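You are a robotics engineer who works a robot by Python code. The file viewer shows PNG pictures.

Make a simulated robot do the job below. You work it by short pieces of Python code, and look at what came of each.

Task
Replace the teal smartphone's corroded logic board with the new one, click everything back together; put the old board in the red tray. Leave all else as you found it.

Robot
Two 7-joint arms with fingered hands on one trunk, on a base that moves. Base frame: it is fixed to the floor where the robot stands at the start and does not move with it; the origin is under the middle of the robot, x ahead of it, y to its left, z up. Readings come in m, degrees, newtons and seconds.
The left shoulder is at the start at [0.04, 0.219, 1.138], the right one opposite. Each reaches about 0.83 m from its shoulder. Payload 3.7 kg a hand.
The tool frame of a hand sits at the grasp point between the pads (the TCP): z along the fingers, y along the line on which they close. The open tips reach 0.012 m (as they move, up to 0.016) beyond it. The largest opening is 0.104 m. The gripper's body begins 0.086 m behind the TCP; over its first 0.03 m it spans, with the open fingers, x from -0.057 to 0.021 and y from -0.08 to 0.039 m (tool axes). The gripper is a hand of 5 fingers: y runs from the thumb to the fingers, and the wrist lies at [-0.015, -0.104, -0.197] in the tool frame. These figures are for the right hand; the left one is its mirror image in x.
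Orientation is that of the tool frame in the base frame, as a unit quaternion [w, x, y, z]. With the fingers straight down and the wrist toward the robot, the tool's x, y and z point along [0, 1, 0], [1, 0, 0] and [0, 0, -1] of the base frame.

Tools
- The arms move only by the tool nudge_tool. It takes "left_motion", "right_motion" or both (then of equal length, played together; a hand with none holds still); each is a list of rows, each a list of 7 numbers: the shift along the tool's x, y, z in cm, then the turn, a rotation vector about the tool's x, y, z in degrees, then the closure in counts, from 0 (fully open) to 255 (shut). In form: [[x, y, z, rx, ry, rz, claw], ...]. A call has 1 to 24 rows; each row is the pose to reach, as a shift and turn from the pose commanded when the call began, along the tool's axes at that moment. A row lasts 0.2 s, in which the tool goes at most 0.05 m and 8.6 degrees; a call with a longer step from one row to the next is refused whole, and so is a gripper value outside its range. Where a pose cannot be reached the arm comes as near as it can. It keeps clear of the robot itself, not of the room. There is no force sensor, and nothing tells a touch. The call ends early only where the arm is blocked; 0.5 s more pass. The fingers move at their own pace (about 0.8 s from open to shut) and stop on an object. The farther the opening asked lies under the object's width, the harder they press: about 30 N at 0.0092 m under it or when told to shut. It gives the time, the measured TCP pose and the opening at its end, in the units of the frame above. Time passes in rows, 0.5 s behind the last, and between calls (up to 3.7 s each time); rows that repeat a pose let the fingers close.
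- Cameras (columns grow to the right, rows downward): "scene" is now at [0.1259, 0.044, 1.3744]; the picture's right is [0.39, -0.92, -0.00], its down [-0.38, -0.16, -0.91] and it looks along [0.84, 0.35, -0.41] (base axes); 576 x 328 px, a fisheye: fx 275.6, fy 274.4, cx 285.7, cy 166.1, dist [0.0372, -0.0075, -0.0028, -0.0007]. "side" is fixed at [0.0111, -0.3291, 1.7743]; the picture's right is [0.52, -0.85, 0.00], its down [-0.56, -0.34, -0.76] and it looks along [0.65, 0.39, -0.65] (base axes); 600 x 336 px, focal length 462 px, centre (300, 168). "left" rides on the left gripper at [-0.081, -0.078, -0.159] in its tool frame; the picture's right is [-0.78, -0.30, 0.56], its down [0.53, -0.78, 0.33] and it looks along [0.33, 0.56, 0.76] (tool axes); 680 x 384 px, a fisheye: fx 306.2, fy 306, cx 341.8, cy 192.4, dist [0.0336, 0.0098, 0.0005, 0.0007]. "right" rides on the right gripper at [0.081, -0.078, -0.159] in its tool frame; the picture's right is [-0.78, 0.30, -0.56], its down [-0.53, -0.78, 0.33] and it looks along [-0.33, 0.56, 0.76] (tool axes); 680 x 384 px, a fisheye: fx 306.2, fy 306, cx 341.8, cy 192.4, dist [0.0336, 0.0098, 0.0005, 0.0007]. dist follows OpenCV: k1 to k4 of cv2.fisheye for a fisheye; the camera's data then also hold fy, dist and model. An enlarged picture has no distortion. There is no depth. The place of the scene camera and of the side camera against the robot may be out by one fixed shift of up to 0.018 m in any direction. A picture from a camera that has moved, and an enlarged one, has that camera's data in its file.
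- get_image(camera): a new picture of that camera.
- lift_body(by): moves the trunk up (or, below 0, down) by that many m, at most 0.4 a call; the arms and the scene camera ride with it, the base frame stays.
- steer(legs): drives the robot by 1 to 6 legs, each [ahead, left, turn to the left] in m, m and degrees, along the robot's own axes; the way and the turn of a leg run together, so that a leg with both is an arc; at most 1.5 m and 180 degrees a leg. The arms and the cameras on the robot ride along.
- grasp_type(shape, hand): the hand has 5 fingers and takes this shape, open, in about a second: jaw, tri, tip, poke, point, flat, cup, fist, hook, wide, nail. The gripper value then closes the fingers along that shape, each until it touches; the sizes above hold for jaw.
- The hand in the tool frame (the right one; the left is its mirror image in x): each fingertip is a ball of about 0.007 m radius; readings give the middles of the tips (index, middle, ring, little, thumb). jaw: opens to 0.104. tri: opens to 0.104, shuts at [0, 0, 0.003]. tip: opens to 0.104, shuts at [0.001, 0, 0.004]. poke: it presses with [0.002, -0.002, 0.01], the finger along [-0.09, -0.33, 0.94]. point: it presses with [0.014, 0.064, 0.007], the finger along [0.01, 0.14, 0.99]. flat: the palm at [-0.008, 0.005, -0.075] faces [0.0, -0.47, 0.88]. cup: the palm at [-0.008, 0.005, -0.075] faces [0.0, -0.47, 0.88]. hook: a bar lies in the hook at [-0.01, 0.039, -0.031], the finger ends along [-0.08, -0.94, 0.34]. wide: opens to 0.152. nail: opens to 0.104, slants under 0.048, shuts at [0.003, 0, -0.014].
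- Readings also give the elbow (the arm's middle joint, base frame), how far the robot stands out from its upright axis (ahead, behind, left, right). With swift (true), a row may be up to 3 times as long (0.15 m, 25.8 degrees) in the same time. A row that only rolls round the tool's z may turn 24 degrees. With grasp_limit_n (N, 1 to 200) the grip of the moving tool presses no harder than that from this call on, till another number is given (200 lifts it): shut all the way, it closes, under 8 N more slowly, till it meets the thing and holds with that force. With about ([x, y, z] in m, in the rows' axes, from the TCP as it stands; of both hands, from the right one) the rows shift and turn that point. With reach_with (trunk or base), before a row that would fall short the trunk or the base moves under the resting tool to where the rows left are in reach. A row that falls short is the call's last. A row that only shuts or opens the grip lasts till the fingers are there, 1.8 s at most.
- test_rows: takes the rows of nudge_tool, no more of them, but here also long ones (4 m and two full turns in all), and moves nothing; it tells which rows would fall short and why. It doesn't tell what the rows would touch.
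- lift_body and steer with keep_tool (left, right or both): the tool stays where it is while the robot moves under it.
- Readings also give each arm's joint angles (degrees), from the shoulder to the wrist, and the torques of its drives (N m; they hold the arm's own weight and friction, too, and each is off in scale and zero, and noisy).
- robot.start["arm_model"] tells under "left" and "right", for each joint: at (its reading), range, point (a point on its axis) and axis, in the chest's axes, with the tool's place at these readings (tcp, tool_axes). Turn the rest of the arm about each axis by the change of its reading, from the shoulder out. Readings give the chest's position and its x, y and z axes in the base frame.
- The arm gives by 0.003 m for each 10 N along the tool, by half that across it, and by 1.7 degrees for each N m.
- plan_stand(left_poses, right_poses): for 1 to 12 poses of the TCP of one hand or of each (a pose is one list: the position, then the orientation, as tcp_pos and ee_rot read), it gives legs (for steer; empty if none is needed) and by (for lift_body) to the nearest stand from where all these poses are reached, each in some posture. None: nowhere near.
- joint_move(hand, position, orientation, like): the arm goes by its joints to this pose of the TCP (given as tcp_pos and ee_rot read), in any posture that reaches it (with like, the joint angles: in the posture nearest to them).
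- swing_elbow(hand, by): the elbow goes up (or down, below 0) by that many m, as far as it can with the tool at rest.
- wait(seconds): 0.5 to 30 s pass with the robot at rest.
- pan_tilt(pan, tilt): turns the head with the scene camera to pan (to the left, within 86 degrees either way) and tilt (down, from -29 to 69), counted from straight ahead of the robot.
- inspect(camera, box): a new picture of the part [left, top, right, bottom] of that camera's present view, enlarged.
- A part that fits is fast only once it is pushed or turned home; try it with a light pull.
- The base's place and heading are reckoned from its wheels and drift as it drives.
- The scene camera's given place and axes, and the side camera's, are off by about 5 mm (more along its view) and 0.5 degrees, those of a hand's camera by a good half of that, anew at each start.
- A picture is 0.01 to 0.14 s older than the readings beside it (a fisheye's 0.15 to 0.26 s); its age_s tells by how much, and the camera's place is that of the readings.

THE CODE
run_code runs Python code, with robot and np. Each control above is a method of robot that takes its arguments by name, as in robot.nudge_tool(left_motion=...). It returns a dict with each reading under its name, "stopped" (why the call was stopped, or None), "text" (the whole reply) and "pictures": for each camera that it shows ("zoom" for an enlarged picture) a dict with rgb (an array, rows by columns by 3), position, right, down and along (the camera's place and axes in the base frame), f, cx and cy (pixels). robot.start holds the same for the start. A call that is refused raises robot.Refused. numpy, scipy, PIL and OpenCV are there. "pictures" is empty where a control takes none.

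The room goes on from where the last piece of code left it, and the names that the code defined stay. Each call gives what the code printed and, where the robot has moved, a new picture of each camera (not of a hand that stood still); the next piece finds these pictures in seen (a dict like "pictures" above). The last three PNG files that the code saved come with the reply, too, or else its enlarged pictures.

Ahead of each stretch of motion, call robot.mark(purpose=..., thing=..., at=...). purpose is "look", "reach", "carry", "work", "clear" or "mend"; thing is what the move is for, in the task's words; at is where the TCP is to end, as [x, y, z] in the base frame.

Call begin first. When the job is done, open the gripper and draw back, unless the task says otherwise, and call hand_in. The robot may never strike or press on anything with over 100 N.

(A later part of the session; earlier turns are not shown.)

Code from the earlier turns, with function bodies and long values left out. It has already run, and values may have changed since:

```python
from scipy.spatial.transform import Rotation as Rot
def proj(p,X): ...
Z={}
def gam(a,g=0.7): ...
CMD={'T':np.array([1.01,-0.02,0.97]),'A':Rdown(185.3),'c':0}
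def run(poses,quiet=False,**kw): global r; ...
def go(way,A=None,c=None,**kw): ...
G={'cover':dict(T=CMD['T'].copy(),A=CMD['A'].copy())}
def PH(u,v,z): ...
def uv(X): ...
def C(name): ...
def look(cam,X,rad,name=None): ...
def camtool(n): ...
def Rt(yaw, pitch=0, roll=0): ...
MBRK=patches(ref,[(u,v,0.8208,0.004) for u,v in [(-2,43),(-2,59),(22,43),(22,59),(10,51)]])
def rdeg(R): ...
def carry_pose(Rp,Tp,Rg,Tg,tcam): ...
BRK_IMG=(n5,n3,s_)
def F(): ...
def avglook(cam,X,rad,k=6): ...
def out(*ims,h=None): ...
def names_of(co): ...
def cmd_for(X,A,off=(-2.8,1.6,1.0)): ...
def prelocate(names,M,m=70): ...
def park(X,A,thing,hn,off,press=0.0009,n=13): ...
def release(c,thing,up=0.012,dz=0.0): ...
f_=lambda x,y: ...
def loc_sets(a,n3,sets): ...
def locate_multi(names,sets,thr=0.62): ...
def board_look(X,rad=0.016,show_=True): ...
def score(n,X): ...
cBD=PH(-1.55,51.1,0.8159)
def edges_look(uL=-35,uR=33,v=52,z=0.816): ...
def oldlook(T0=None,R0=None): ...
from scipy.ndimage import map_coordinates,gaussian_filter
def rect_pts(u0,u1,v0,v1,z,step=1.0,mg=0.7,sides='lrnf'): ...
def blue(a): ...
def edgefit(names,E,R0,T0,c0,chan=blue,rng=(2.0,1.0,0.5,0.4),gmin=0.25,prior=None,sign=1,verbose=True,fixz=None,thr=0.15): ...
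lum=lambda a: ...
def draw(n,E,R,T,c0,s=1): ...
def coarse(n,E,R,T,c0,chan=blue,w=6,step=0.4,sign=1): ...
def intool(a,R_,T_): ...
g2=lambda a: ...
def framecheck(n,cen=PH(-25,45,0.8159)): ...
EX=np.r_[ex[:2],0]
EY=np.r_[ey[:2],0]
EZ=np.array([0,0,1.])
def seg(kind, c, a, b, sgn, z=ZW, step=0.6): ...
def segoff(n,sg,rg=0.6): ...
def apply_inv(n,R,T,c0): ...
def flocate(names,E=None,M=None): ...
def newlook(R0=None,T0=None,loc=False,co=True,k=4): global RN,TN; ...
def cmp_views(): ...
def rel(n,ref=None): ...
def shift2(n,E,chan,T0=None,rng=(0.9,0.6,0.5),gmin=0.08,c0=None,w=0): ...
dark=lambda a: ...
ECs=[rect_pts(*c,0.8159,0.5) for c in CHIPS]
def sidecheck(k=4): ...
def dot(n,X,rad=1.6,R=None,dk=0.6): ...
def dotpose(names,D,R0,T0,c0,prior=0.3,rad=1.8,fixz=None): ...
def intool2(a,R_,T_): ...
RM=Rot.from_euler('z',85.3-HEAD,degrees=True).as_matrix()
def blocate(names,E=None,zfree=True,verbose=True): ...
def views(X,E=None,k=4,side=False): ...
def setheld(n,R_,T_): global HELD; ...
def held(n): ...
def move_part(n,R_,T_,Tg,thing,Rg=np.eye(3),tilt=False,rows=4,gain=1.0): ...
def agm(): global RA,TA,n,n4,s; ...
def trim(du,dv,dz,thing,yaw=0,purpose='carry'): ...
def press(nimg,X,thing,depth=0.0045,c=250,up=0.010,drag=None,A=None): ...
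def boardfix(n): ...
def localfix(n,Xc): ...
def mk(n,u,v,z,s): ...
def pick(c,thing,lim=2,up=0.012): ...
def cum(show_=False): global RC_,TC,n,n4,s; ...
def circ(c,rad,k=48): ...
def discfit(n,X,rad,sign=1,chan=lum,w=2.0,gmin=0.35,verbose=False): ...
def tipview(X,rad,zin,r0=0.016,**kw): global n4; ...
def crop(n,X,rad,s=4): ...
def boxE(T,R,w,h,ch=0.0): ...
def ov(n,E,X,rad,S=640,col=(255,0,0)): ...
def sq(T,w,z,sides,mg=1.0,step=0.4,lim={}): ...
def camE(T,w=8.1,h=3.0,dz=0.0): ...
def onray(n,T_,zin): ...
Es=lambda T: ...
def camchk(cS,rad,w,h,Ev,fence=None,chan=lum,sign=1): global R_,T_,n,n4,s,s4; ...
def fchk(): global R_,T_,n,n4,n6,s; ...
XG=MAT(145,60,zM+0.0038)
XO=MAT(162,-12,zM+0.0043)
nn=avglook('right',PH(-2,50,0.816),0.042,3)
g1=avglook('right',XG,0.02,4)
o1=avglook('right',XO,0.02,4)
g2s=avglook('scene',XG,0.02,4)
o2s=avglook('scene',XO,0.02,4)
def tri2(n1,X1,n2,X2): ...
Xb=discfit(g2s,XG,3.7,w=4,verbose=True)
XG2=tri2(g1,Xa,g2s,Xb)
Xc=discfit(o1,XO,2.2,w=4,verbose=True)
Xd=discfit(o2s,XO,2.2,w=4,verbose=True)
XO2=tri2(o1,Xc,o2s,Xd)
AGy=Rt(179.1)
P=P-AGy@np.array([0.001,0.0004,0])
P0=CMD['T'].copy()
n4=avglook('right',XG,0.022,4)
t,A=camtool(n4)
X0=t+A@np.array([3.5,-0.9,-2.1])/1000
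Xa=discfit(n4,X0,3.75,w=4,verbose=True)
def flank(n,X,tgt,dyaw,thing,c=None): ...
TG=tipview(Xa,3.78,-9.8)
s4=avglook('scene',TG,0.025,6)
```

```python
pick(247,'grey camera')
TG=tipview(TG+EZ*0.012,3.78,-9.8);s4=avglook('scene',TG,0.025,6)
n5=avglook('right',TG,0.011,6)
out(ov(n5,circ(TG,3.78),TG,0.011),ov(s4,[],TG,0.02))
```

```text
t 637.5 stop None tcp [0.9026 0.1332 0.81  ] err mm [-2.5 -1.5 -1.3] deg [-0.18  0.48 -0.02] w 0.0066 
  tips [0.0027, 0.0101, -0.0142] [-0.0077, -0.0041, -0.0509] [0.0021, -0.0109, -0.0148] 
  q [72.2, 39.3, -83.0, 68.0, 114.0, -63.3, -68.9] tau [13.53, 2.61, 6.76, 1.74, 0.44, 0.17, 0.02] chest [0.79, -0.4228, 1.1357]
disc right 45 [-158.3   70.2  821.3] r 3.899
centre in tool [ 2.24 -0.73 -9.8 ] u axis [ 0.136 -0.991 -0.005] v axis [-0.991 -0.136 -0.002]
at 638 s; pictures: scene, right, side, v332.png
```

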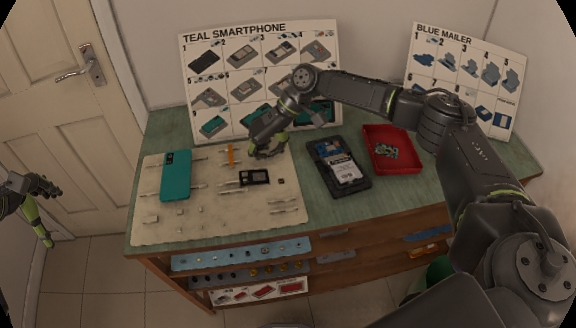

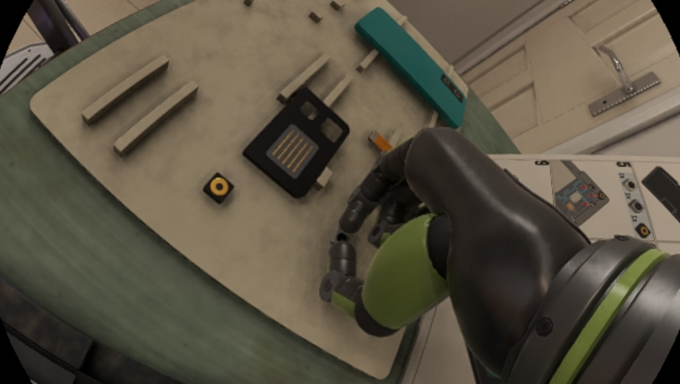

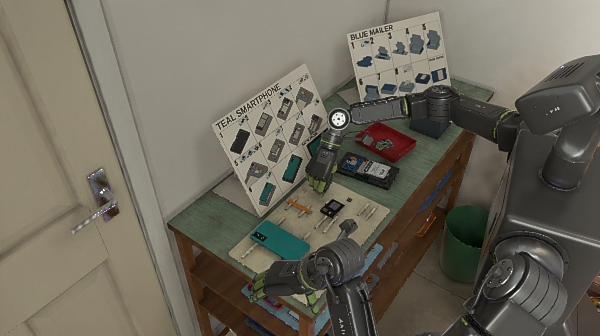

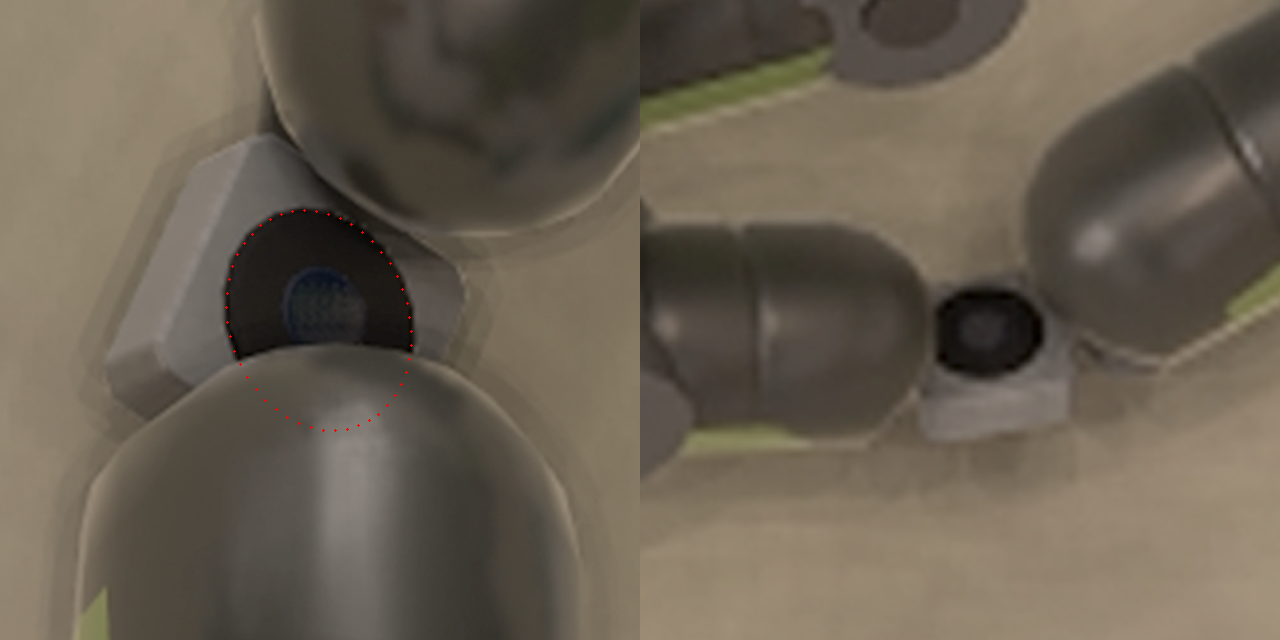

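```python
def camE2(T,w,h,rad,dz=0.1):
    a=w/2-1.1
    E=sq(T,w,-dz,'n',step=0.3,mg=1.1)+sq(T,w,-h,'n',step=0.3,mg=1.1)+sq(T,w,-h,'r',step=0.25,lim={'r':(-a,-a+1.6)})+sq(T,w,-dz,'r',step=0.25,lim={'r':(-a,-a+1.4)})+sq(T,w,-dz,'l',step=0.25,lim={'l':(-a,-a+1.2)})+sq(T,w,-dz,'l',step=0.25,lim={'l':(a-1.5,a)})+sq(T,w,-dz,'f',step=0.25,lim={'f':(-a,-a+2.5)})
    return E+[e for e in circ(T,rad,72) if (e[1]@(EX*0.95-EY*0.3))<0.2]
R0=Rot.from_euler('z',-4,degrees=True).as_matrix()
for w in (9.6,9.9,10.2):
  for h in (3.5,3.9):
    print(w,h,end=' ');E=camE2(TG,w,h,3.85);R_,T_=edgefit([n5],E,R0,TG,TG,lum,(0.6,0.4,0.3),0.03,prior=5,sign=0,fixz=TG[2],thr=0.08)
E=camE2(TG,9.9,3.7,3.85);R_,T_=edgefit([n5],E,R0,TG,TG,lum,(0.6,0.4,0.3),0.03,prior=5,sign=0,fixz=TG[2])
Em=[((e[0]-TG)@R_.T+T_,e[1]) for e in E]
out(ov(n5,Em,TG,0.009,S=900))
```

```text
9.6 3.5 edgefit 100 pts, inl 79 centre [-158.1   69.9  821.3] moved [ 0.2 -0.3  0. ] rot [-2.7  7.  -1.6] res 0.02
9.6 3.9 edgefit 109 pts, inl 98 centre [-158.2   70.   821.3] moved [ 0.1 -0.2  0. ] rot [ 0.2  4.7 -3.2] res 0.026
9.9 3.5 edgefit 116 pts, inl 92 centre [-158.2   70.1  821.3] moved [ 0.1 -0.1  0. ] rot [-2.7  3.4 -3.3] res 0.027
9.9 3.9 edgefit 113 pts, inl 97 centre [-158.4   70.2  821.3] moved [-0.1  0.   0. ] rot [-0.3 -0.5 -5.1] res 0.016
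10.2 3.5 edgefit 115 pts, inl 80 centre [-158.3   70.2  821.3] moved [0. 0. 0.] rot [-2.9 -0.9 -5.3] res 0.025
10.2 3.9 edgefit 119 pts, inl 94 centre [-158.4   70.3  821.3] moved [-0.1  0.1  0. ] rot [-0.3 -3.3 -6.5] res 0.019
edgefit 117 pts, inl 112 centre [-158.3   70.1  821.3] moved [ 0.  -0.1  0. ] rot [-1.6  1.1 -4.2] res 0.025
at 638 s; pictures: v333.png
```

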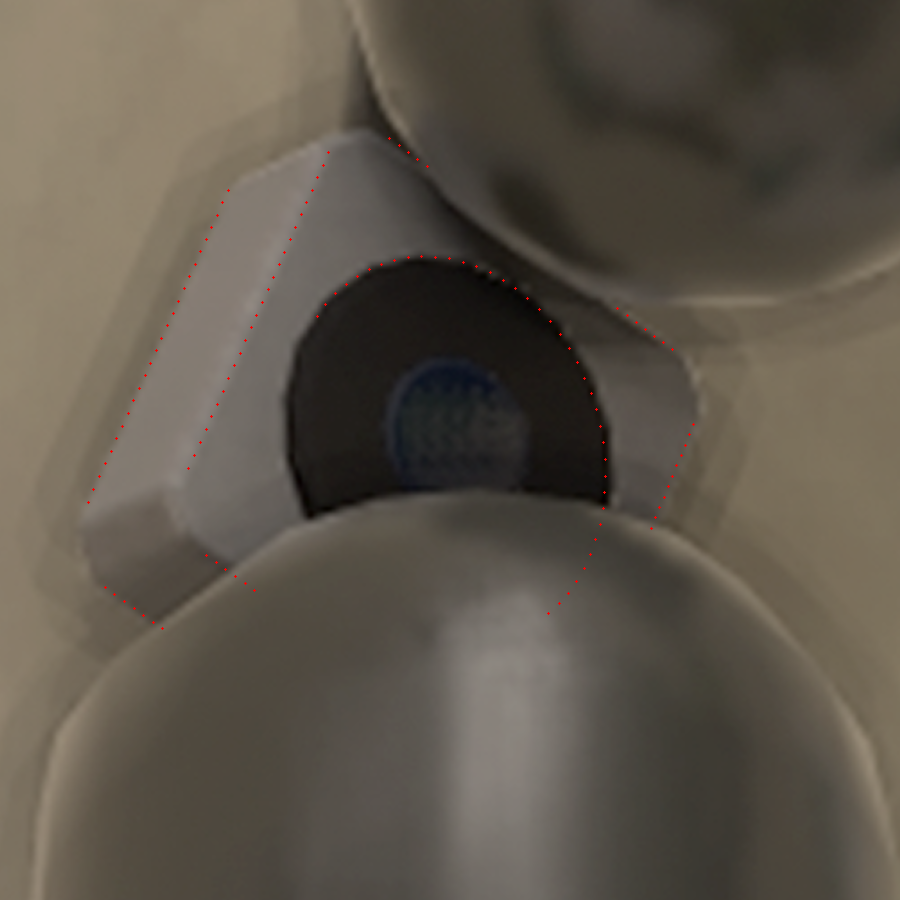

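```python
def camE2(T,w,h,rad,dz=0.1):
    a=w/2-1.1
    E=sq(T,w,-dz,'n',step=0.3,mg=1.1)+sq(T,w,-h,'n',step=0.3,mg=1.1)+sq(T,w,-h,'r',step=0.25,lim={'r':(-a,-a+1.4)})+sq(T,w,-dz,'r',step=0.25,lim={'r':(-a,-a+0.8)})+sq(T,w,-dz,'l',step=0.25,lim={'l':(-a,-a+0.8)})+sq(T,w,-dz,'l',step=0.25,lim={'l':(a-1.5,a)})+sq(T,w,-dz,'f',step=0.25,lim={'f':(-a,-a+2.2)})
    return E+[e for e in circ(T,rad,72) if (e[1]@(EX*0.83+EY*0.56))<0.15]
E=camE2(TG,9.9,3.85,3.88);R_,T_=edgefit([n5],E,R0,TG,TG,lum,(0.6,0.4,0.3),0.03,prior=5,sign=0,fixz=TG[2])
yw=rdeg(R_)[2];Rq=Rot.from_euler('z',yw,degrees=True).as_matrix();setheld(n5,Rq,T_)
cGR=PH(-22.6,42.15,0.8159+0.00385);t,A=camtool(n5)
P,A2=carry_pose(Rq,T_,np.eye(3),cGR+(EX*0.4+EY*0.5+EZ*6.5)/1000,t)
print(P,np.degrees(np.arctan2(A2[1,1],A2[0,1])))
robot.mark(purpose='carry',thing='grey camera',at=[float(x) for x in P])
P0=CMD['T'].copy()
go([[P0[0]+0.01,P0[1],0.842],[P[0]-0.012,P[1],0.842],P],A2,n=14,rad=0.02)
n4,s,n=views(cGR+EZ*0.006,ECs[0]+ECs[1])
R_,T_=held(n4);print(uv(T_)-uv(cGR));s4=avglook('scene',cGR+EZ*0.003,0.02,6)
out(ov(n4,boxE(T_,R_,9.9,3.85)+ECs[1],cGR+EZ*0.003,0.016),gam(Z[n]['rgb']),ov(s4,boxE(T_,R_,9.9,3.85)+ECs[1],cGR+EZ*0.003,0.018),h=640)
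```

```text
edgefit 114 pts, inl 110 centre [-158.3   70.2  821.3] moved [0. 0. 0.] rot [-0.5  0.2 -4.9] res 0.019
[1.0424 0.115  0.8163] -172.0
t 640.6 stop None tcp [1.0406 0.1165 0.8164] err mm [-1.8  1.5  0.1] deg [-0.16 -0.01 -0.3 ] w 0.0066 
  tips [0.0027, 0.0101, -0.0142] [-0.0077, -0.0041, -0.0509] [0.0021, -0.0109, -0.0148] 
  q [70.6, 52.4, -80.6, 65.1, 119.7, -74.9, -87.2] tau [11.77, 4.39, 6.26, 1.72, 0.48, 0.05, 0.01] chest [0.7912, -0.4235, 1.1353]
right board refine [0.8 0.1 1. ] [-0.   0.   0.3]
scene board refine [-0.2  0.3  0. ] [0.  0.  0.9]
[-0.6  3.4  6.4]
at 641 s; pictures: scene, right, side, v334.png
```

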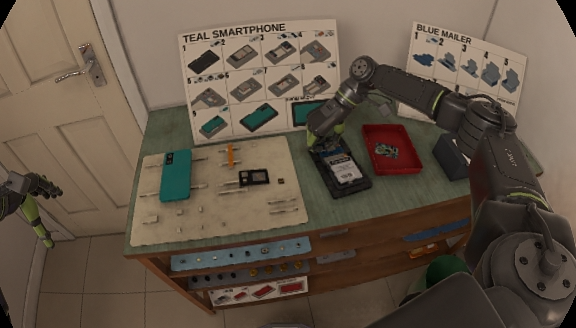

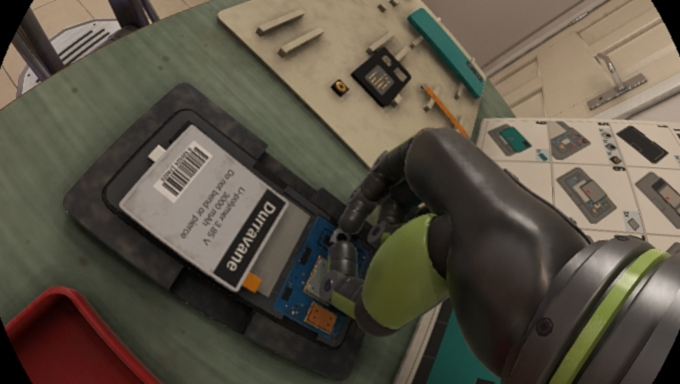

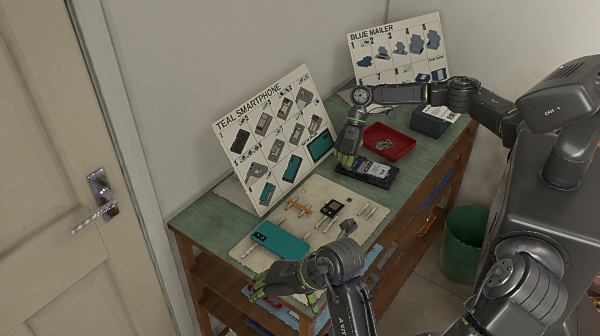

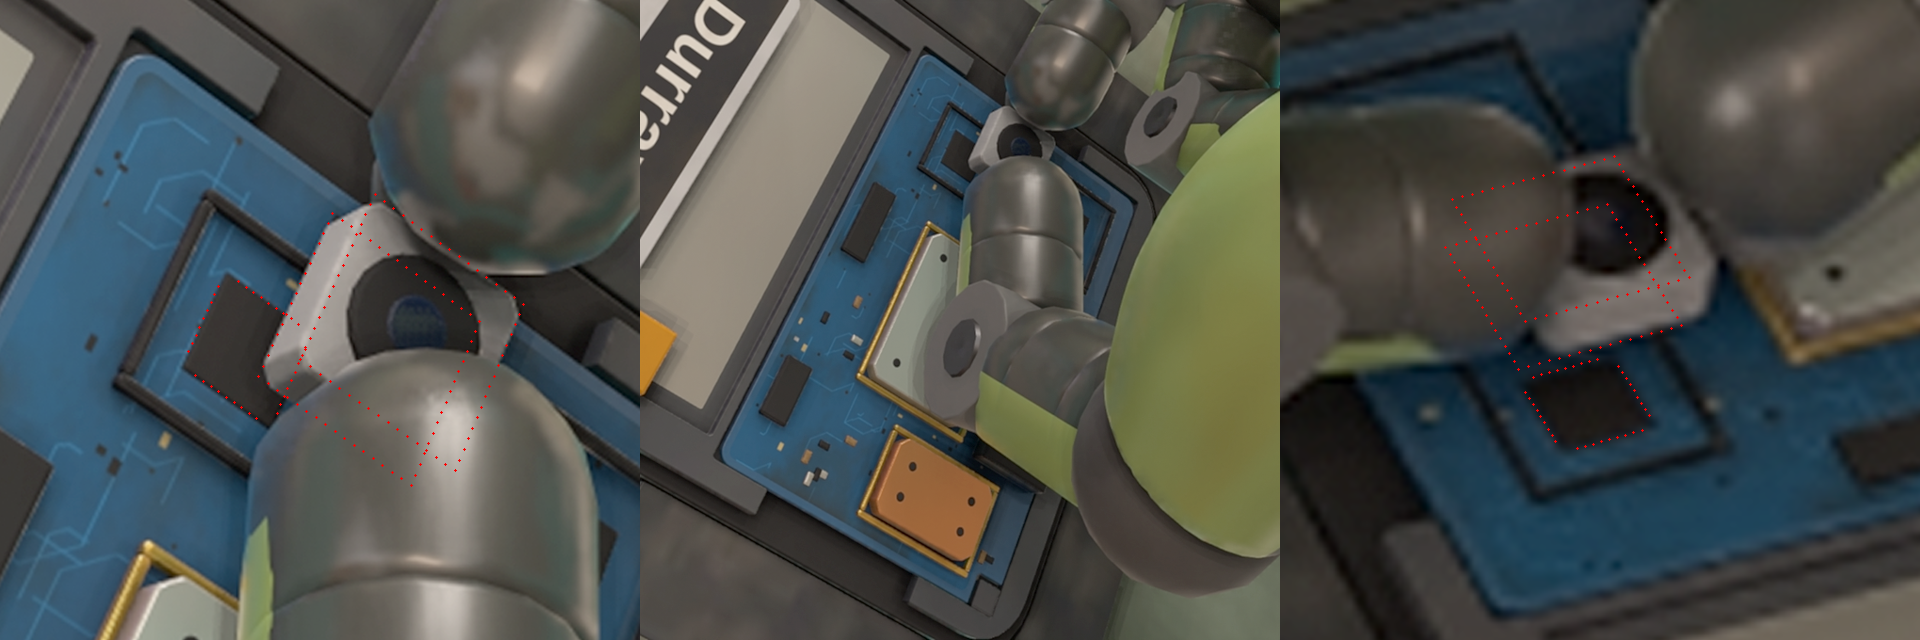

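```python
ZB=0.8159
def silh(b,pos,inner=False,step=0.6,mg=0.9):
    u0,u1,v0,v1,h=b;c=uv(pos);o=[]
    for sd,face in (('l',c[0]<u0),('r',c[0]>u1),('n',c[1]<v0),('f',c[1]>v1)):
        z=(h if face else 0) if inner else (0 if face else h)
        o+=[(p,-N if inner else N) for p,N in rect_pts(u0,u1,v0,v1,ZB+z/1000,step,mg,sd)]
    return o
def fitbox(names,b,inner=False,rg=0.6):
    b=list(b)
    for it in range(3):
        for k,sd in enumerate('lrnf'):
            ds=[]
            for n_ in names:
                p=C(n_);g=gaussian_filter(blue(Z[n_]['rgb']),1.0);N0={'l':-EX,'r':EX,'n':-EY,'f':EY}[sd];N0=-N0 if inner else N0
                for X,N in silh(b,p['position'],inner):
                    if N@N0<0.9: continue
                    s_=np.arange(-rg-.2,rg+.201,0.04);q=proj(p,X+N*s_[:,None]/1000);v=map_coordinates(g,[q[:,1],q[:,0]],order=1,mode='nearest');d=v[10:]-v[:-10];j=np.argmax(d)
                    if d[j]>0.2 and 0<j<len(d)-1: w=np.clip(d-0.6*d[j],0,None);ds.append((w*s_[5:-5]).sum()/w.sum()*(N@(EX+EY)))
            if len(ds)>3: b[k]+=np.median(ds)
    return [round(float(x),2) for x in b]
FB={}
for nm,(u,v,w) in dict(gold=(-22.5,62.2,13.6),grey=(-22.6,42.15,10.7)).items():
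    FB[nm]=(fitbox([nn],[u-w/2,u+w/2,v-w/2,v+w/2,0.7],True),fitbox([nn],[u-w/2-.7,u+w/2+.7,v-w/2-.7,v+w/2+.7,0.7]));print(nm,FB[nm])
SK=[fitbox([nn],[-11,0,31,35,0.9],rg=1.0),fitbox([nn],[15.3,23.2,31,35,0.9],rg=1.0)];print(SK)
def boardE(pos,chips=(0,1)):
    E=sum([ECs[i] for i in chips],[])
    for k in FB: E=E+silh(FB[k][0],pos,True)+silh(FB[k][1],pos)
    return E+silh(SK[0],pos)+silh(SK[1],pos)
out(draw(nn,boardE(C(nn)['position']),np.eye(3),cBD,cBD,2))
```

```text
gold ([-29.34, -15.56, 55.32, 69.14, 0.7], [-30.02, -14.92, 54.71, 69.68, 0.7])
grey ([-27.91, -17.14, 36.84, 47.58, 0.7], [-28.58, -16.47, 36.18, 48.22, 0.7])
[[-10.95, -0.14, 31.24, 35.05, 0.9], [15.3, 23.2, 31.18, 35.0, 0.9]]
at 641 s; pictures: v335.png
```

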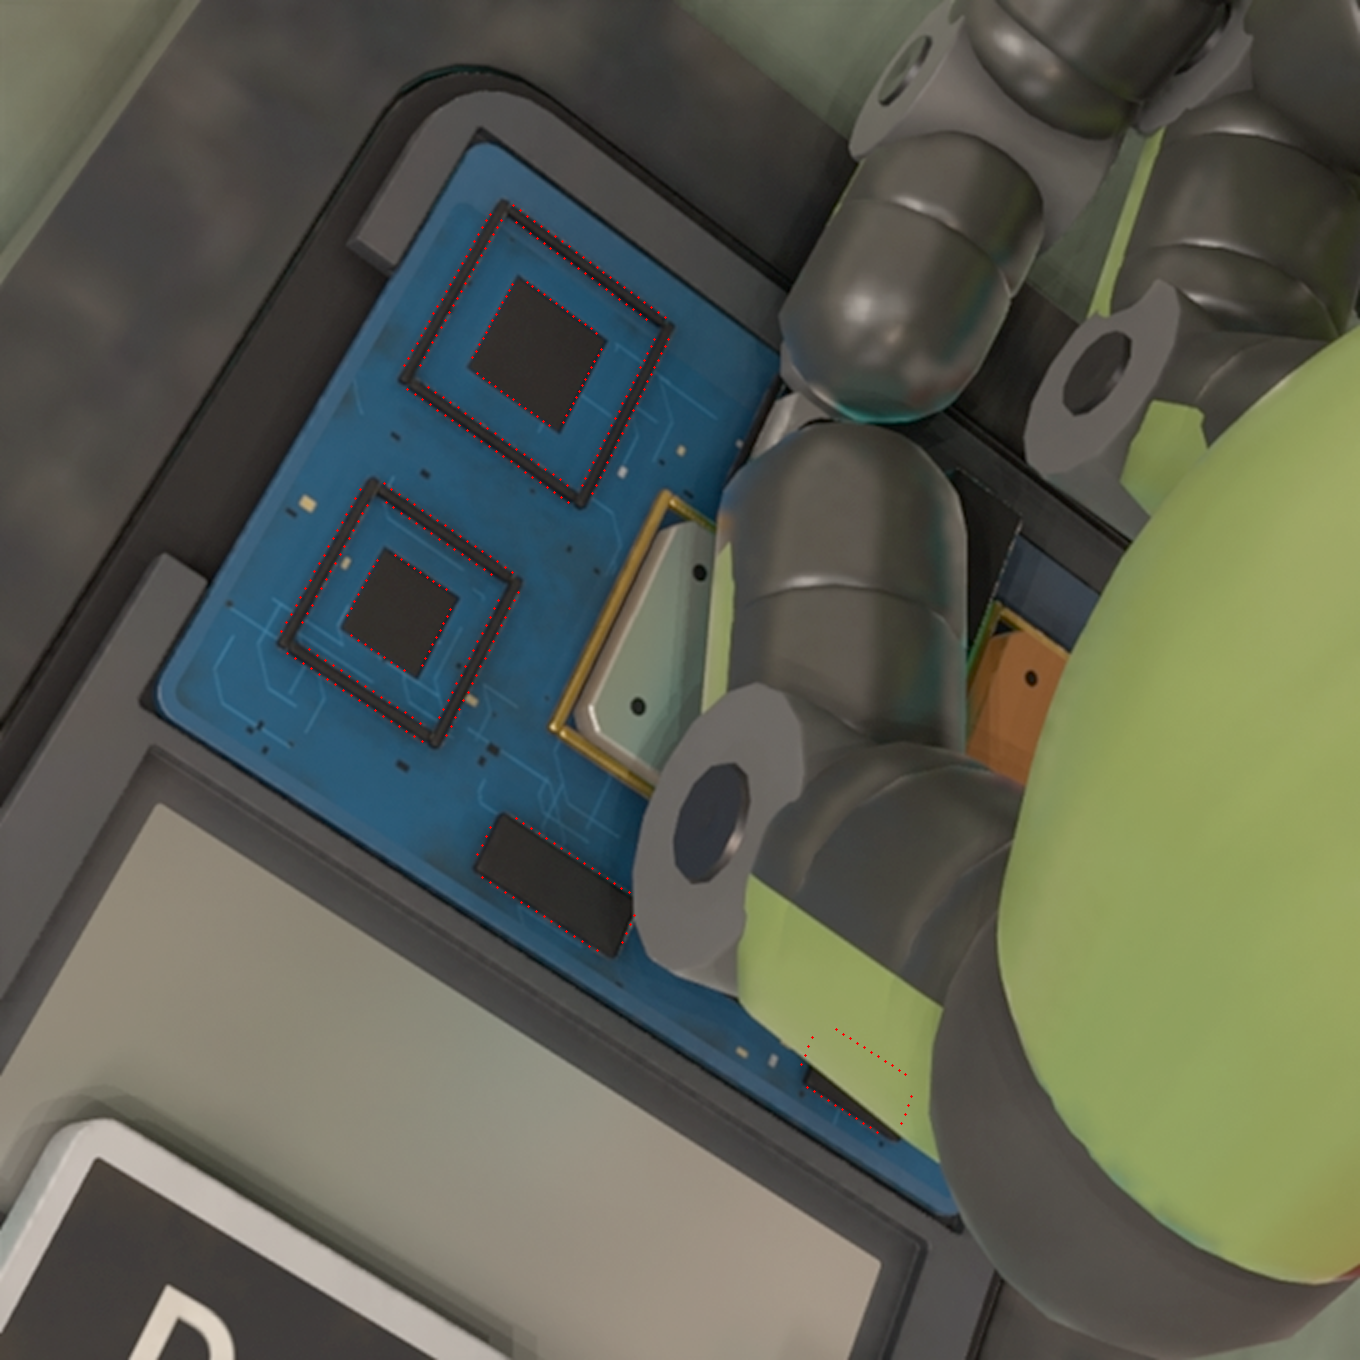

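```python
def views2(X,chips=(0,1),k=4,fences=None):
    a=look('right',PH(0,30,0.82),0.10);n=avglook('right',PH(-2,50,0.816),0.042,k);blocate([a,n],boardE(C(n)['position'],chips))
    s=avglook('scene',PH(-6,48,0.816),0.038,k+2);blocate([s],boardE(C(s)['position'],chips))
    return avglook('right',X,0.02,k),s,n
cGR=PH(-22.53,42.2,ZB+0.00385);cGO=PH(-22.45,62.23,ZB+0.0043)
n4,s,n=views2(cGR+EZ*0.006)
print(fitbox([n],SK[1]),fitbox([n],SK[0]),fitbox([n],FB['grey'][0],True))
R_,T_=held(n4);print(uv(T_)-uv(cGR));s4=avglook('scene',cGR+EZ*0.003,0.02,8)
Xa=discfit(n4,T_,3.88,w=1,verbose=True);Xb=discfit(s4,T_,3.75,w=2.5,verbose=True);X3=tri2(n4,Xa,s4,Xb);print(uv(X3)-uv(cGR));intool2(n4,R_,X3)
out(draw(n,boardE(C(n)['position']),np.eye(3),cBD,cBD,1),ov(s4,boxE(X3,R_,9.9,3.85)+circ(X3,3.8)+silh(FB['grey'][1],C(s4)['position']),cGR+EZ*0.003,0.018),h=680)
```

```text
right board refine [0.5 0.2 0.4] [ 0.  0. -0.]
scene board refine [ 0.  -0.3  0. ] [-0.  -0.  -0.7]
[15.56, 23.4, 31.19, 34.99, 0.9] [-10.91, -0.16, 31.24, 35.05, 0.9] [-28.03, -17.14, 36.84, 47.58, 0.7]
[-0.5  3.1  6.9]
disc right 45 [-22.9  45.3 826.7] r 3.928
disc scene 46 [-21.5  45.8 826.7] r 3.837
gap 0.02 angle 50.2
[0.4 2.4 8.2]
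centre in tool [  2.99  -1.49 -11.18] u axis [ 0.082 -0.997 -0.006] v axis [-0.997 -0.082 -0.002]
at 641 s; pictures: v336.png
```

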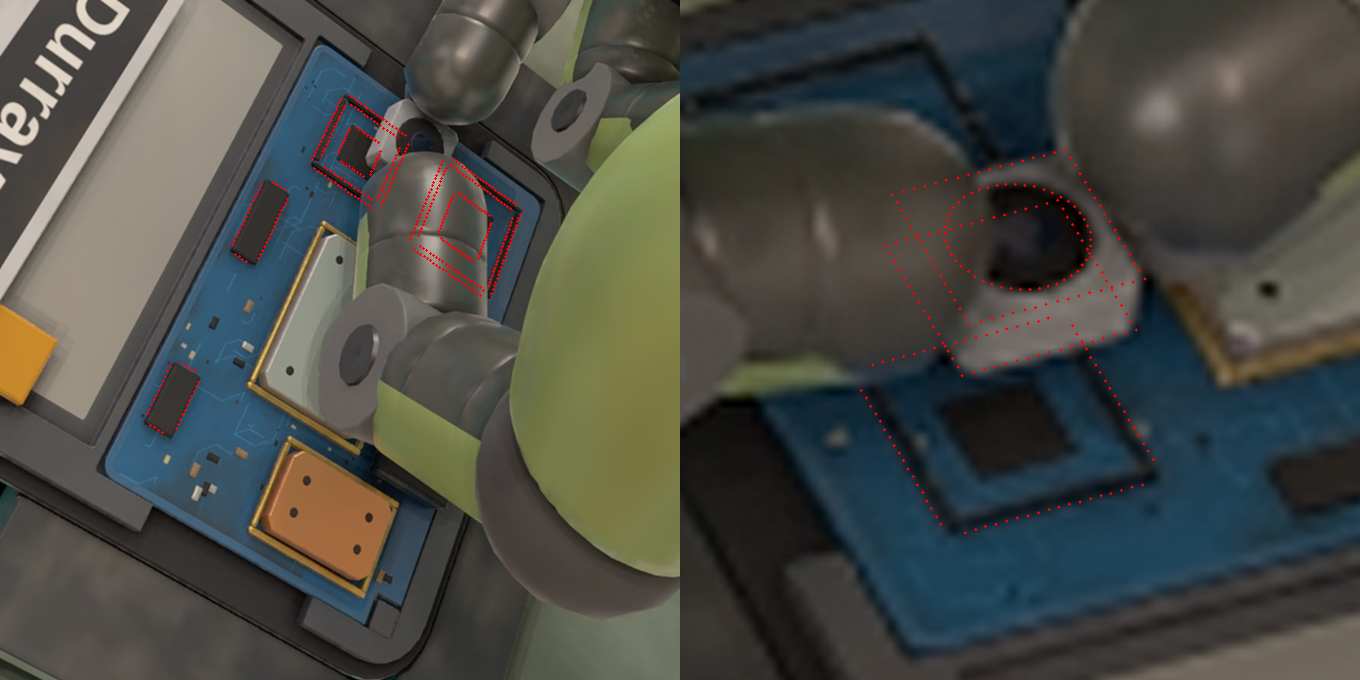

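```python
SK[1]=[15.5,23.35,31.2,35.0,0.9]
setheld(n4,np.eye(3),X3)
move_part(n4,np.eye(3),X3,cGR+EZ*0.002,'grey camera',gain=0.9);F()
def chk3(cS,rad,rads,w,h,fk,chips=(0,1),chan=lum,sign=1):
    global n4,s,n,s4,X3,R_,T_
    n4,s,n=views2(cS,chips);s4=avglook('scene',cS,0.02,8)
    R_,T_=held(n4)
    Xa=discfit(n4,T_,rad,w=1.5,verbose=True,chan=chan,sign=sign);Xb=discfit(s4,T_,rads,w=2.0,verbose=True,chan=chan,sign=sign);X3=tri2(n4,Xa,s4,Xb);print('part-seat',np.round(uv(X3)-uv(cS),2));intool2(n4,R_,X3)
    R2,T2=edgefit([n4],camE2(X3,w,h,rad),np.eye(3),X3,X3,lum,(0.5,0.4,0.3),0.03,prior=3,sign=0,fixz=X3[2])
    out(ov(n4,[],cS-EZ*0.002,0.012),ov(s4,boxE(X3,np.eye(3),w,h)+silh(FB[fk][1],C(s4)['position']),cS-EZ*0.001,0.014),ov(s4,[],cS-EZ*0.001,0.014))
chk3(cGR,3.9,3.8,9.9,3.85,'grey')
```

```text
t 641.9 stop None tcp [1.0405 0.1125 0.8083] err mm [-1.7 -0.3 -1.7] deg [-0.16 -0.01 -0.3 ] w 0.0066 
  tips [0.0027, 0.0101, -0.0142] [-0.0077, -0.0041, -0.0509] [0.0021, -0.0109, -0.0148] 
  q [69.7, 52.6, -80.5, 65.6, 119.6, -74.2, -87.5] tau [10.74, 3.96, 6.04, 0.84, 0.39, -0.02, -0.09] chest [0.7912, -0.4236, 1.1353]
  F [ 0.1 -0.  -0.7]
right board refine [0.3 0.3 0. ] [0.  0.3 0.1]
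scene board refine [ 1.8 -1.4  0. ] [0.  0.  0.3]
disc right 45 [-22.1  41.6 820.5] r 3.829
disc scene 42 [-22.2  41.6 820.5] r 3.801
gap 0.02 angle 49.6
part-seat [ 0.3 -0.5  0.6]
centre in tool [  2.86  -1.22 -11.08] u axis [ 0.077 -0.997 -0.002] v axis [-0.997 -0.077 -0.004]
edgefit 92 pts, inl 89 centre [-22.1  41.7 820.4] moved [0.1 0.  0. ] rot [-0.8 -0.1  0.1] res 0.023
at 642 s; pictures: scene, right, side, v337.png
```

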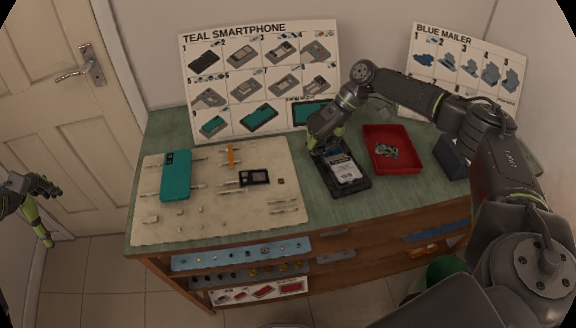

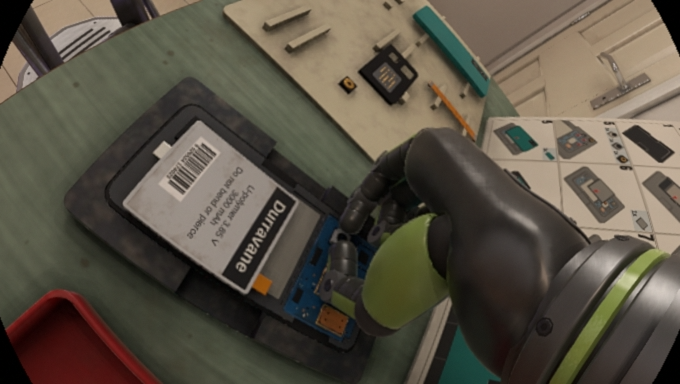

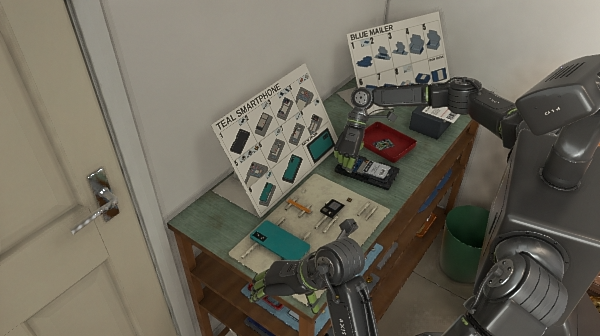

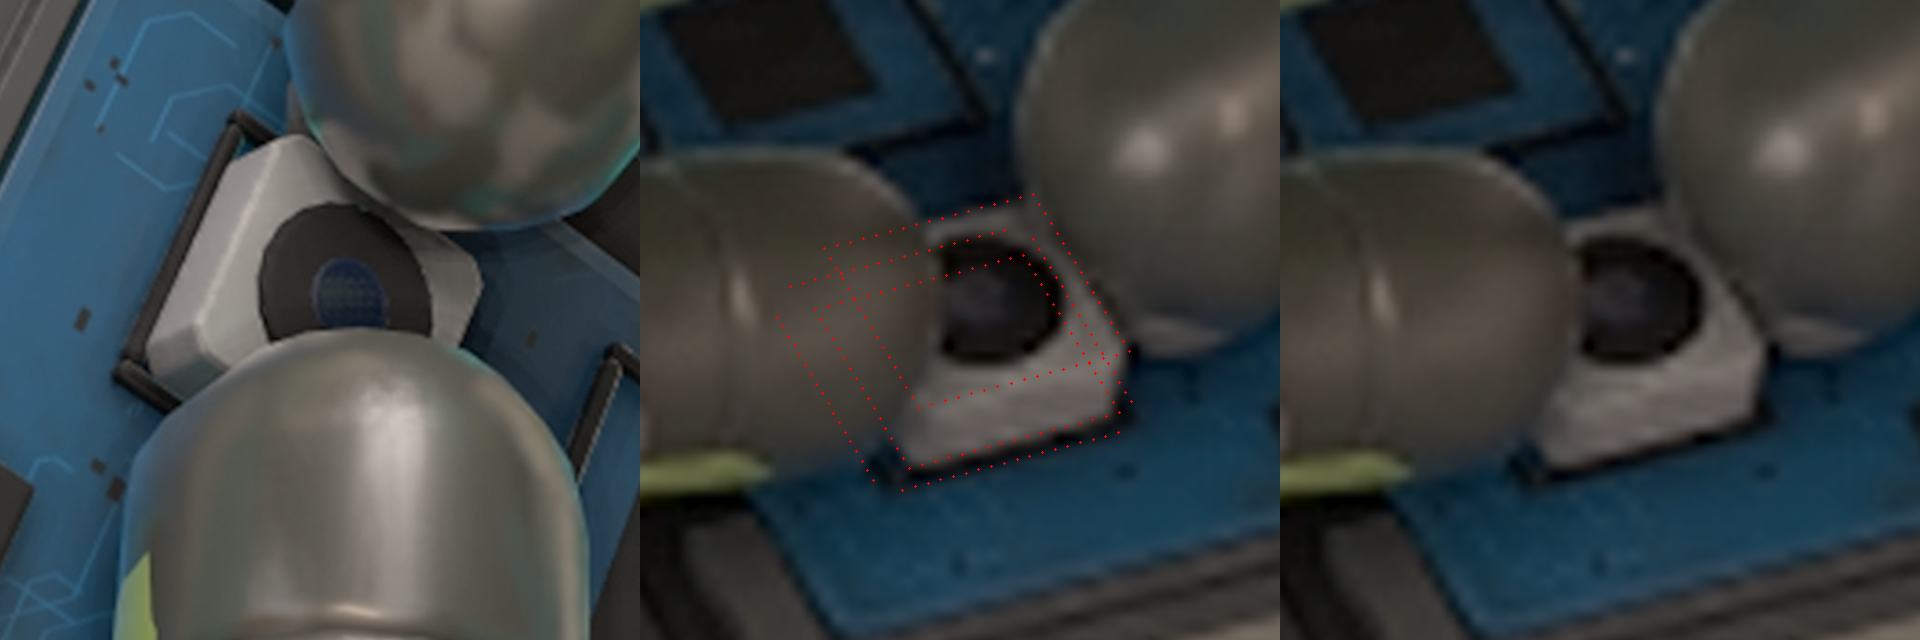

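```python
trim(-0.25,0.6,0.0,'grey camera');F()
chk3(cGR,3.9,3.8,9.9,3.85,'grey')
```

```text
t 642.9 stop None tcp [1.0402 0.1127 0.8086] err mm [-1.7 -0.6 -1.4] deg [-0.16 -0.01 -0.3 ] w 0.0068 
  tips [0.0041, 0.0101, -0.0141] [-0.0077, -0.0041, -0.0509] [0.0021, -0.0109, -0.0148] 
  q [69.8, 52.4, -80.5, 65.3, 119.5, -74.2, -87.5] tau [11.55, 4.56, 6.1, 1.24, 0.37, 0.02, 0.01] chest [0.791, -0.4238, 1.1353]
  F [ 0.5 -0.   0.2]
right board refine [0.4 0.3 0. ] [0.  0.2 0.1]
scene board refine [ 1.8 -1.4  0. ] [-0.   0.   0.2]
disc right 42 [-22.4  42.  820.4] r 3.897
disc scene 41 [-22.6  41.9 820.4] r 3.865
gap 0.03 angle 49.5
part-seat [ 0.  -0.1  0.4]
centre in tool [  2.87  -1.49 -10.92] u axis [ 0.077 -0.997 -0.002] v axis [-0.997 -0.077 -0.004]
edgefit 92 pts, inl 85 centre [-22.5  42.2 820.2] moved [0.  0.1 0. ] rot [ 0.7 -0.2 -0.3] res 0.028
at 644 s; pictures: scene, side, v338.png
```

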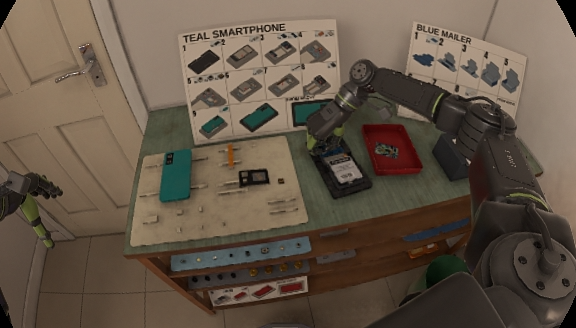

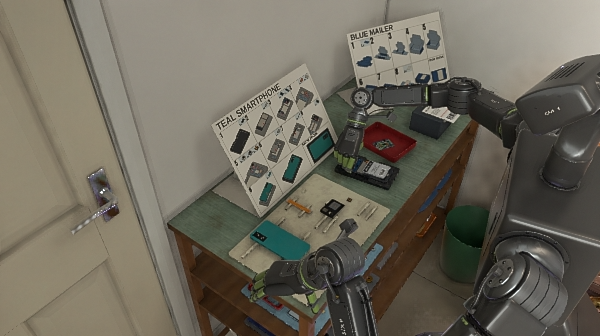

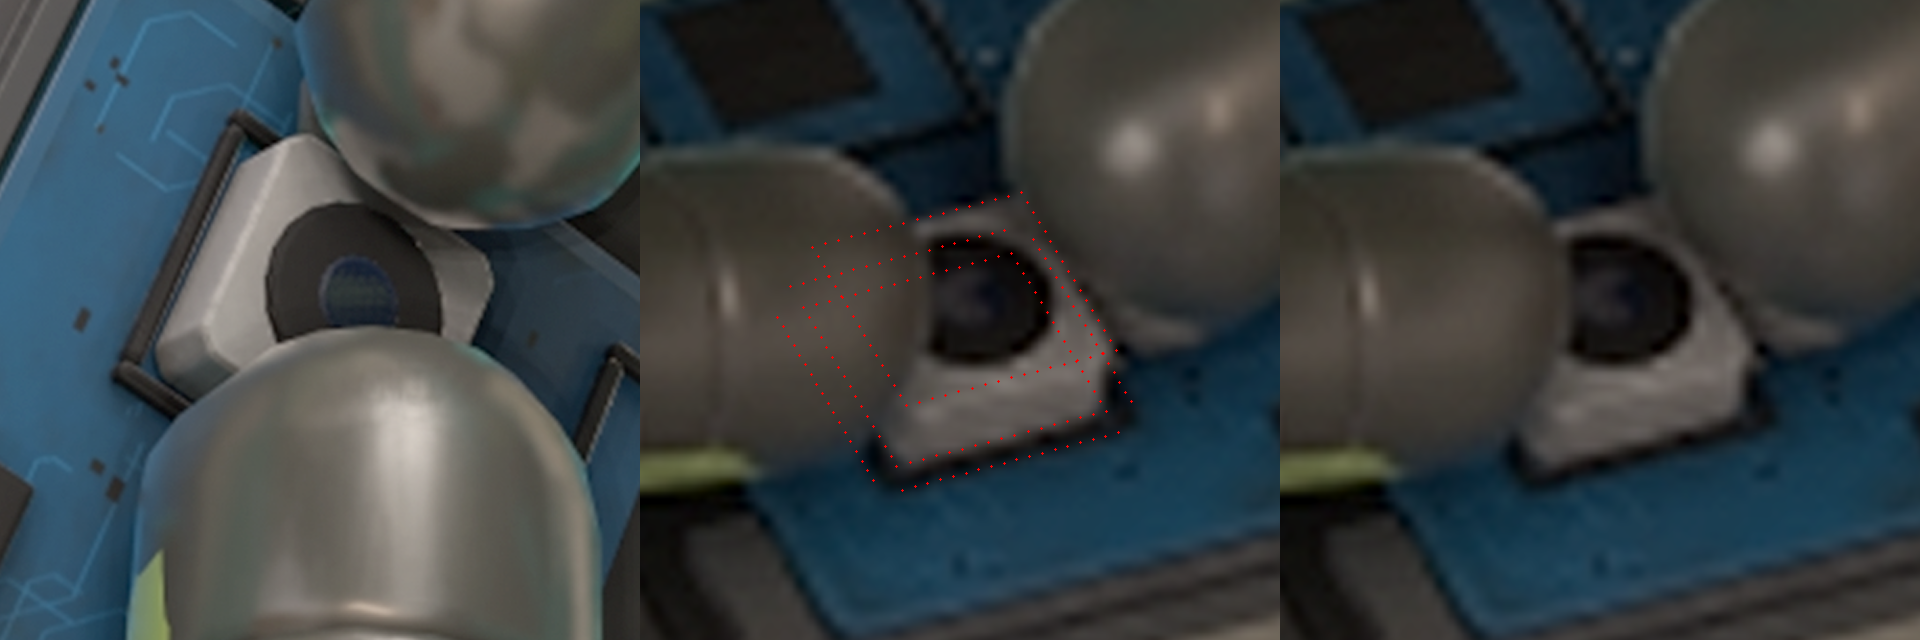

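```python
release(228,'grey camera',up=0.010)
def lies(cS,rad,rads,w,h,chips,chan=lum,sign=1):
    global n4,s,n,s4,X3
    n4,s,n=views2(cS,chips);s4=avglook('scene',cS,0.02,8)
    Xa=discfit(n4,cS,rad,w=1.5,verbose=True,chan=chan,sign=sign);Xb=discfit(s4,cS,rads,w=2.0,verbose=True,chan=chan,sign=sign);X3=tri2(n4,Xa,s4,Xb);print('part-seat',np.round(uv(X3)-uv(cS),2))
    out(ov(n4,[],cS-EZ*0.002,0.012),ov(s4,[],cS-EZ*0.001,0.014),gam(Z[n]['rgb']),h=640)
lies(cGR,3.9,3.8,9.9,3.85,(0,))
```

```text
right board refine [0.5 0.3 0.3] [0.  0.4 0. ]
scene board refine [ 1.9 -1.7  0. ] [-0.   0.  -0.2]
disc right 54 [-22.5  42.  819.8] r 3.79
disc scene 72 [-22.6  42.  819.8] r 3.662
gap 0.03 angle 48.5
part-seat [-0.1 -0.1 -0.1]
at 646 s; pictures: scene, right, side, v339.png
```

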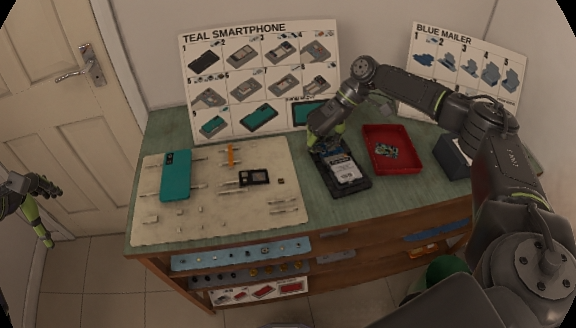

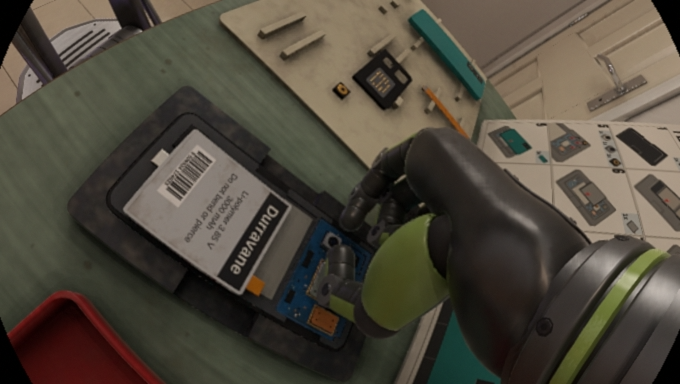

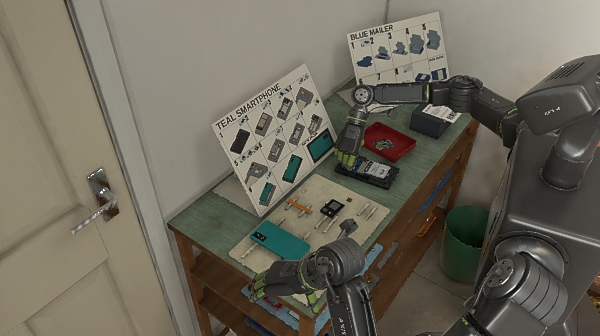

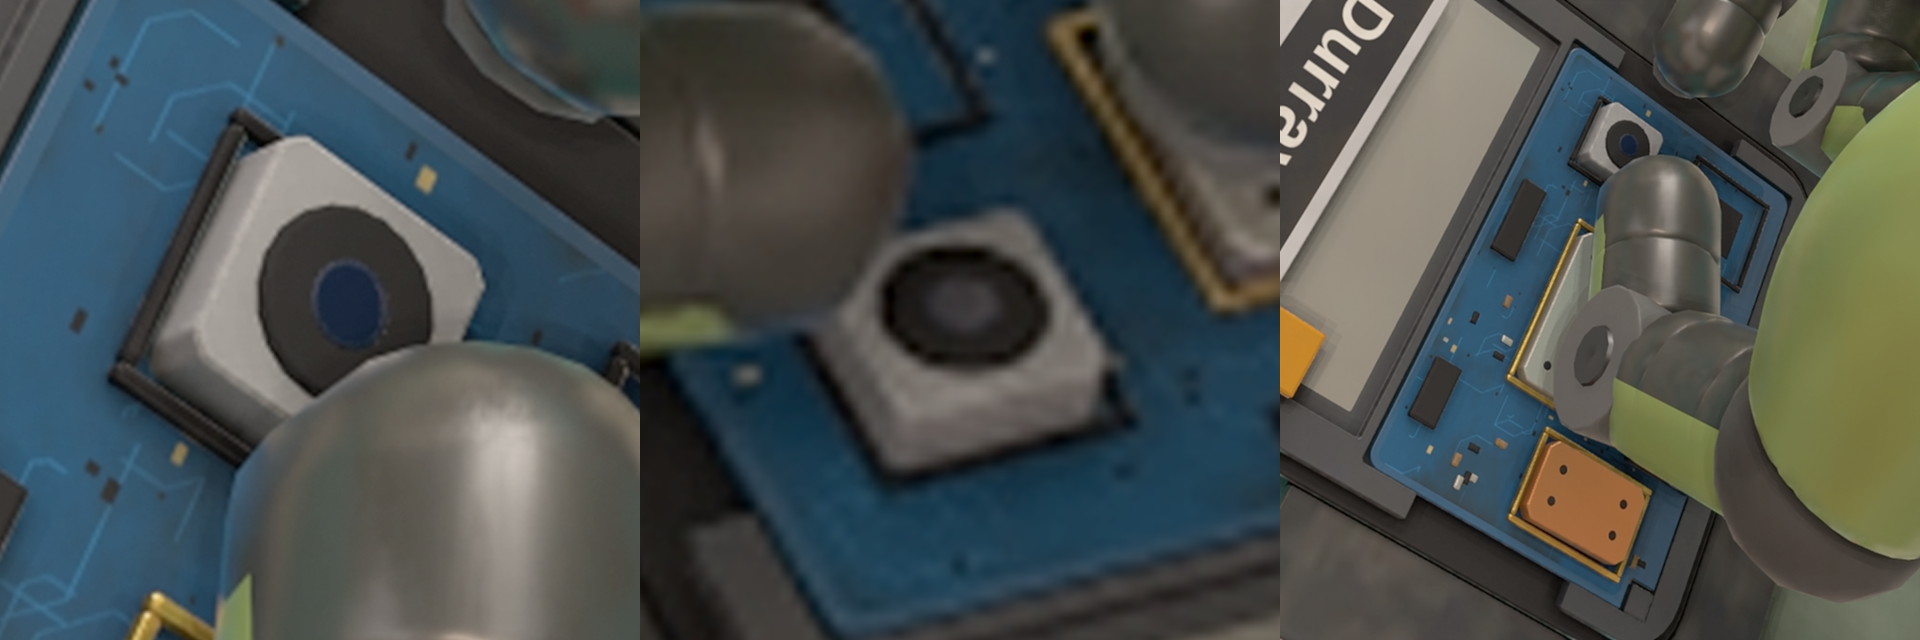

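```python
P=press(n4,X3,'grey camera',depth=0.006)
XB=np.array([0.875,0.075,0.808])
b1=avglook('right',XB,0.06,3);b2=avglook('scene',XB,0.07,4);b3=avglook('side',XB,0.08,4)
out(gam(Z[b1]['rgb']),gam(Z[b2]['rgb']),gam(Z[b3]['rgb']),h=640)
print(type(MBRK),len(MBRK),BRK_IMG,G['brk'])
```

```text
t 648.1 stop None tcp [1.0401 0.1127 0.81  ] err mm [-1.7 -0.3  2.7] deg [-0.01  0.16 -0.46] w 0.004 
  tips [0.0043, 0.0079, -0.0145] [-0.0095, -0.0045, -0.0468] [0.0019, -0.0093, -0.016] 
  q [70.5, 52.5, -81.8, 65.4, 120.5, -73.7, -87.8] tau [8.95, 3.82, 4.38, 0.27, -0.31, 0.17, -0.16] chest [0.79, -0.4228, 1.1369]
  F [ 0.8  0.8 -5.9]
scaled by 0.7927
<class 'list'> 5 ('z134', 'z136', 'z138') {'T': array([1.0577, 0.1248, 0.8233]), 'A': array([[ 0.0906, -0.9959,  0.    ],
       [-0.9959, -0.0906,  0.    ],
       [ 0.    ,  0.    , -1.    ]]), 'cam': (array([1.0553, 0.1251, 0.8244]), array([[ 0.0912, -0.9958, -0.0048],
       [-0.9958, -0.0912, -0.0028],
       [ 0.0023,  0.0051, -1.    ]])), 'img': 'z15', 'img1': 'z14'}
at 648 s; pictures: scene, right, side, v340.png
```

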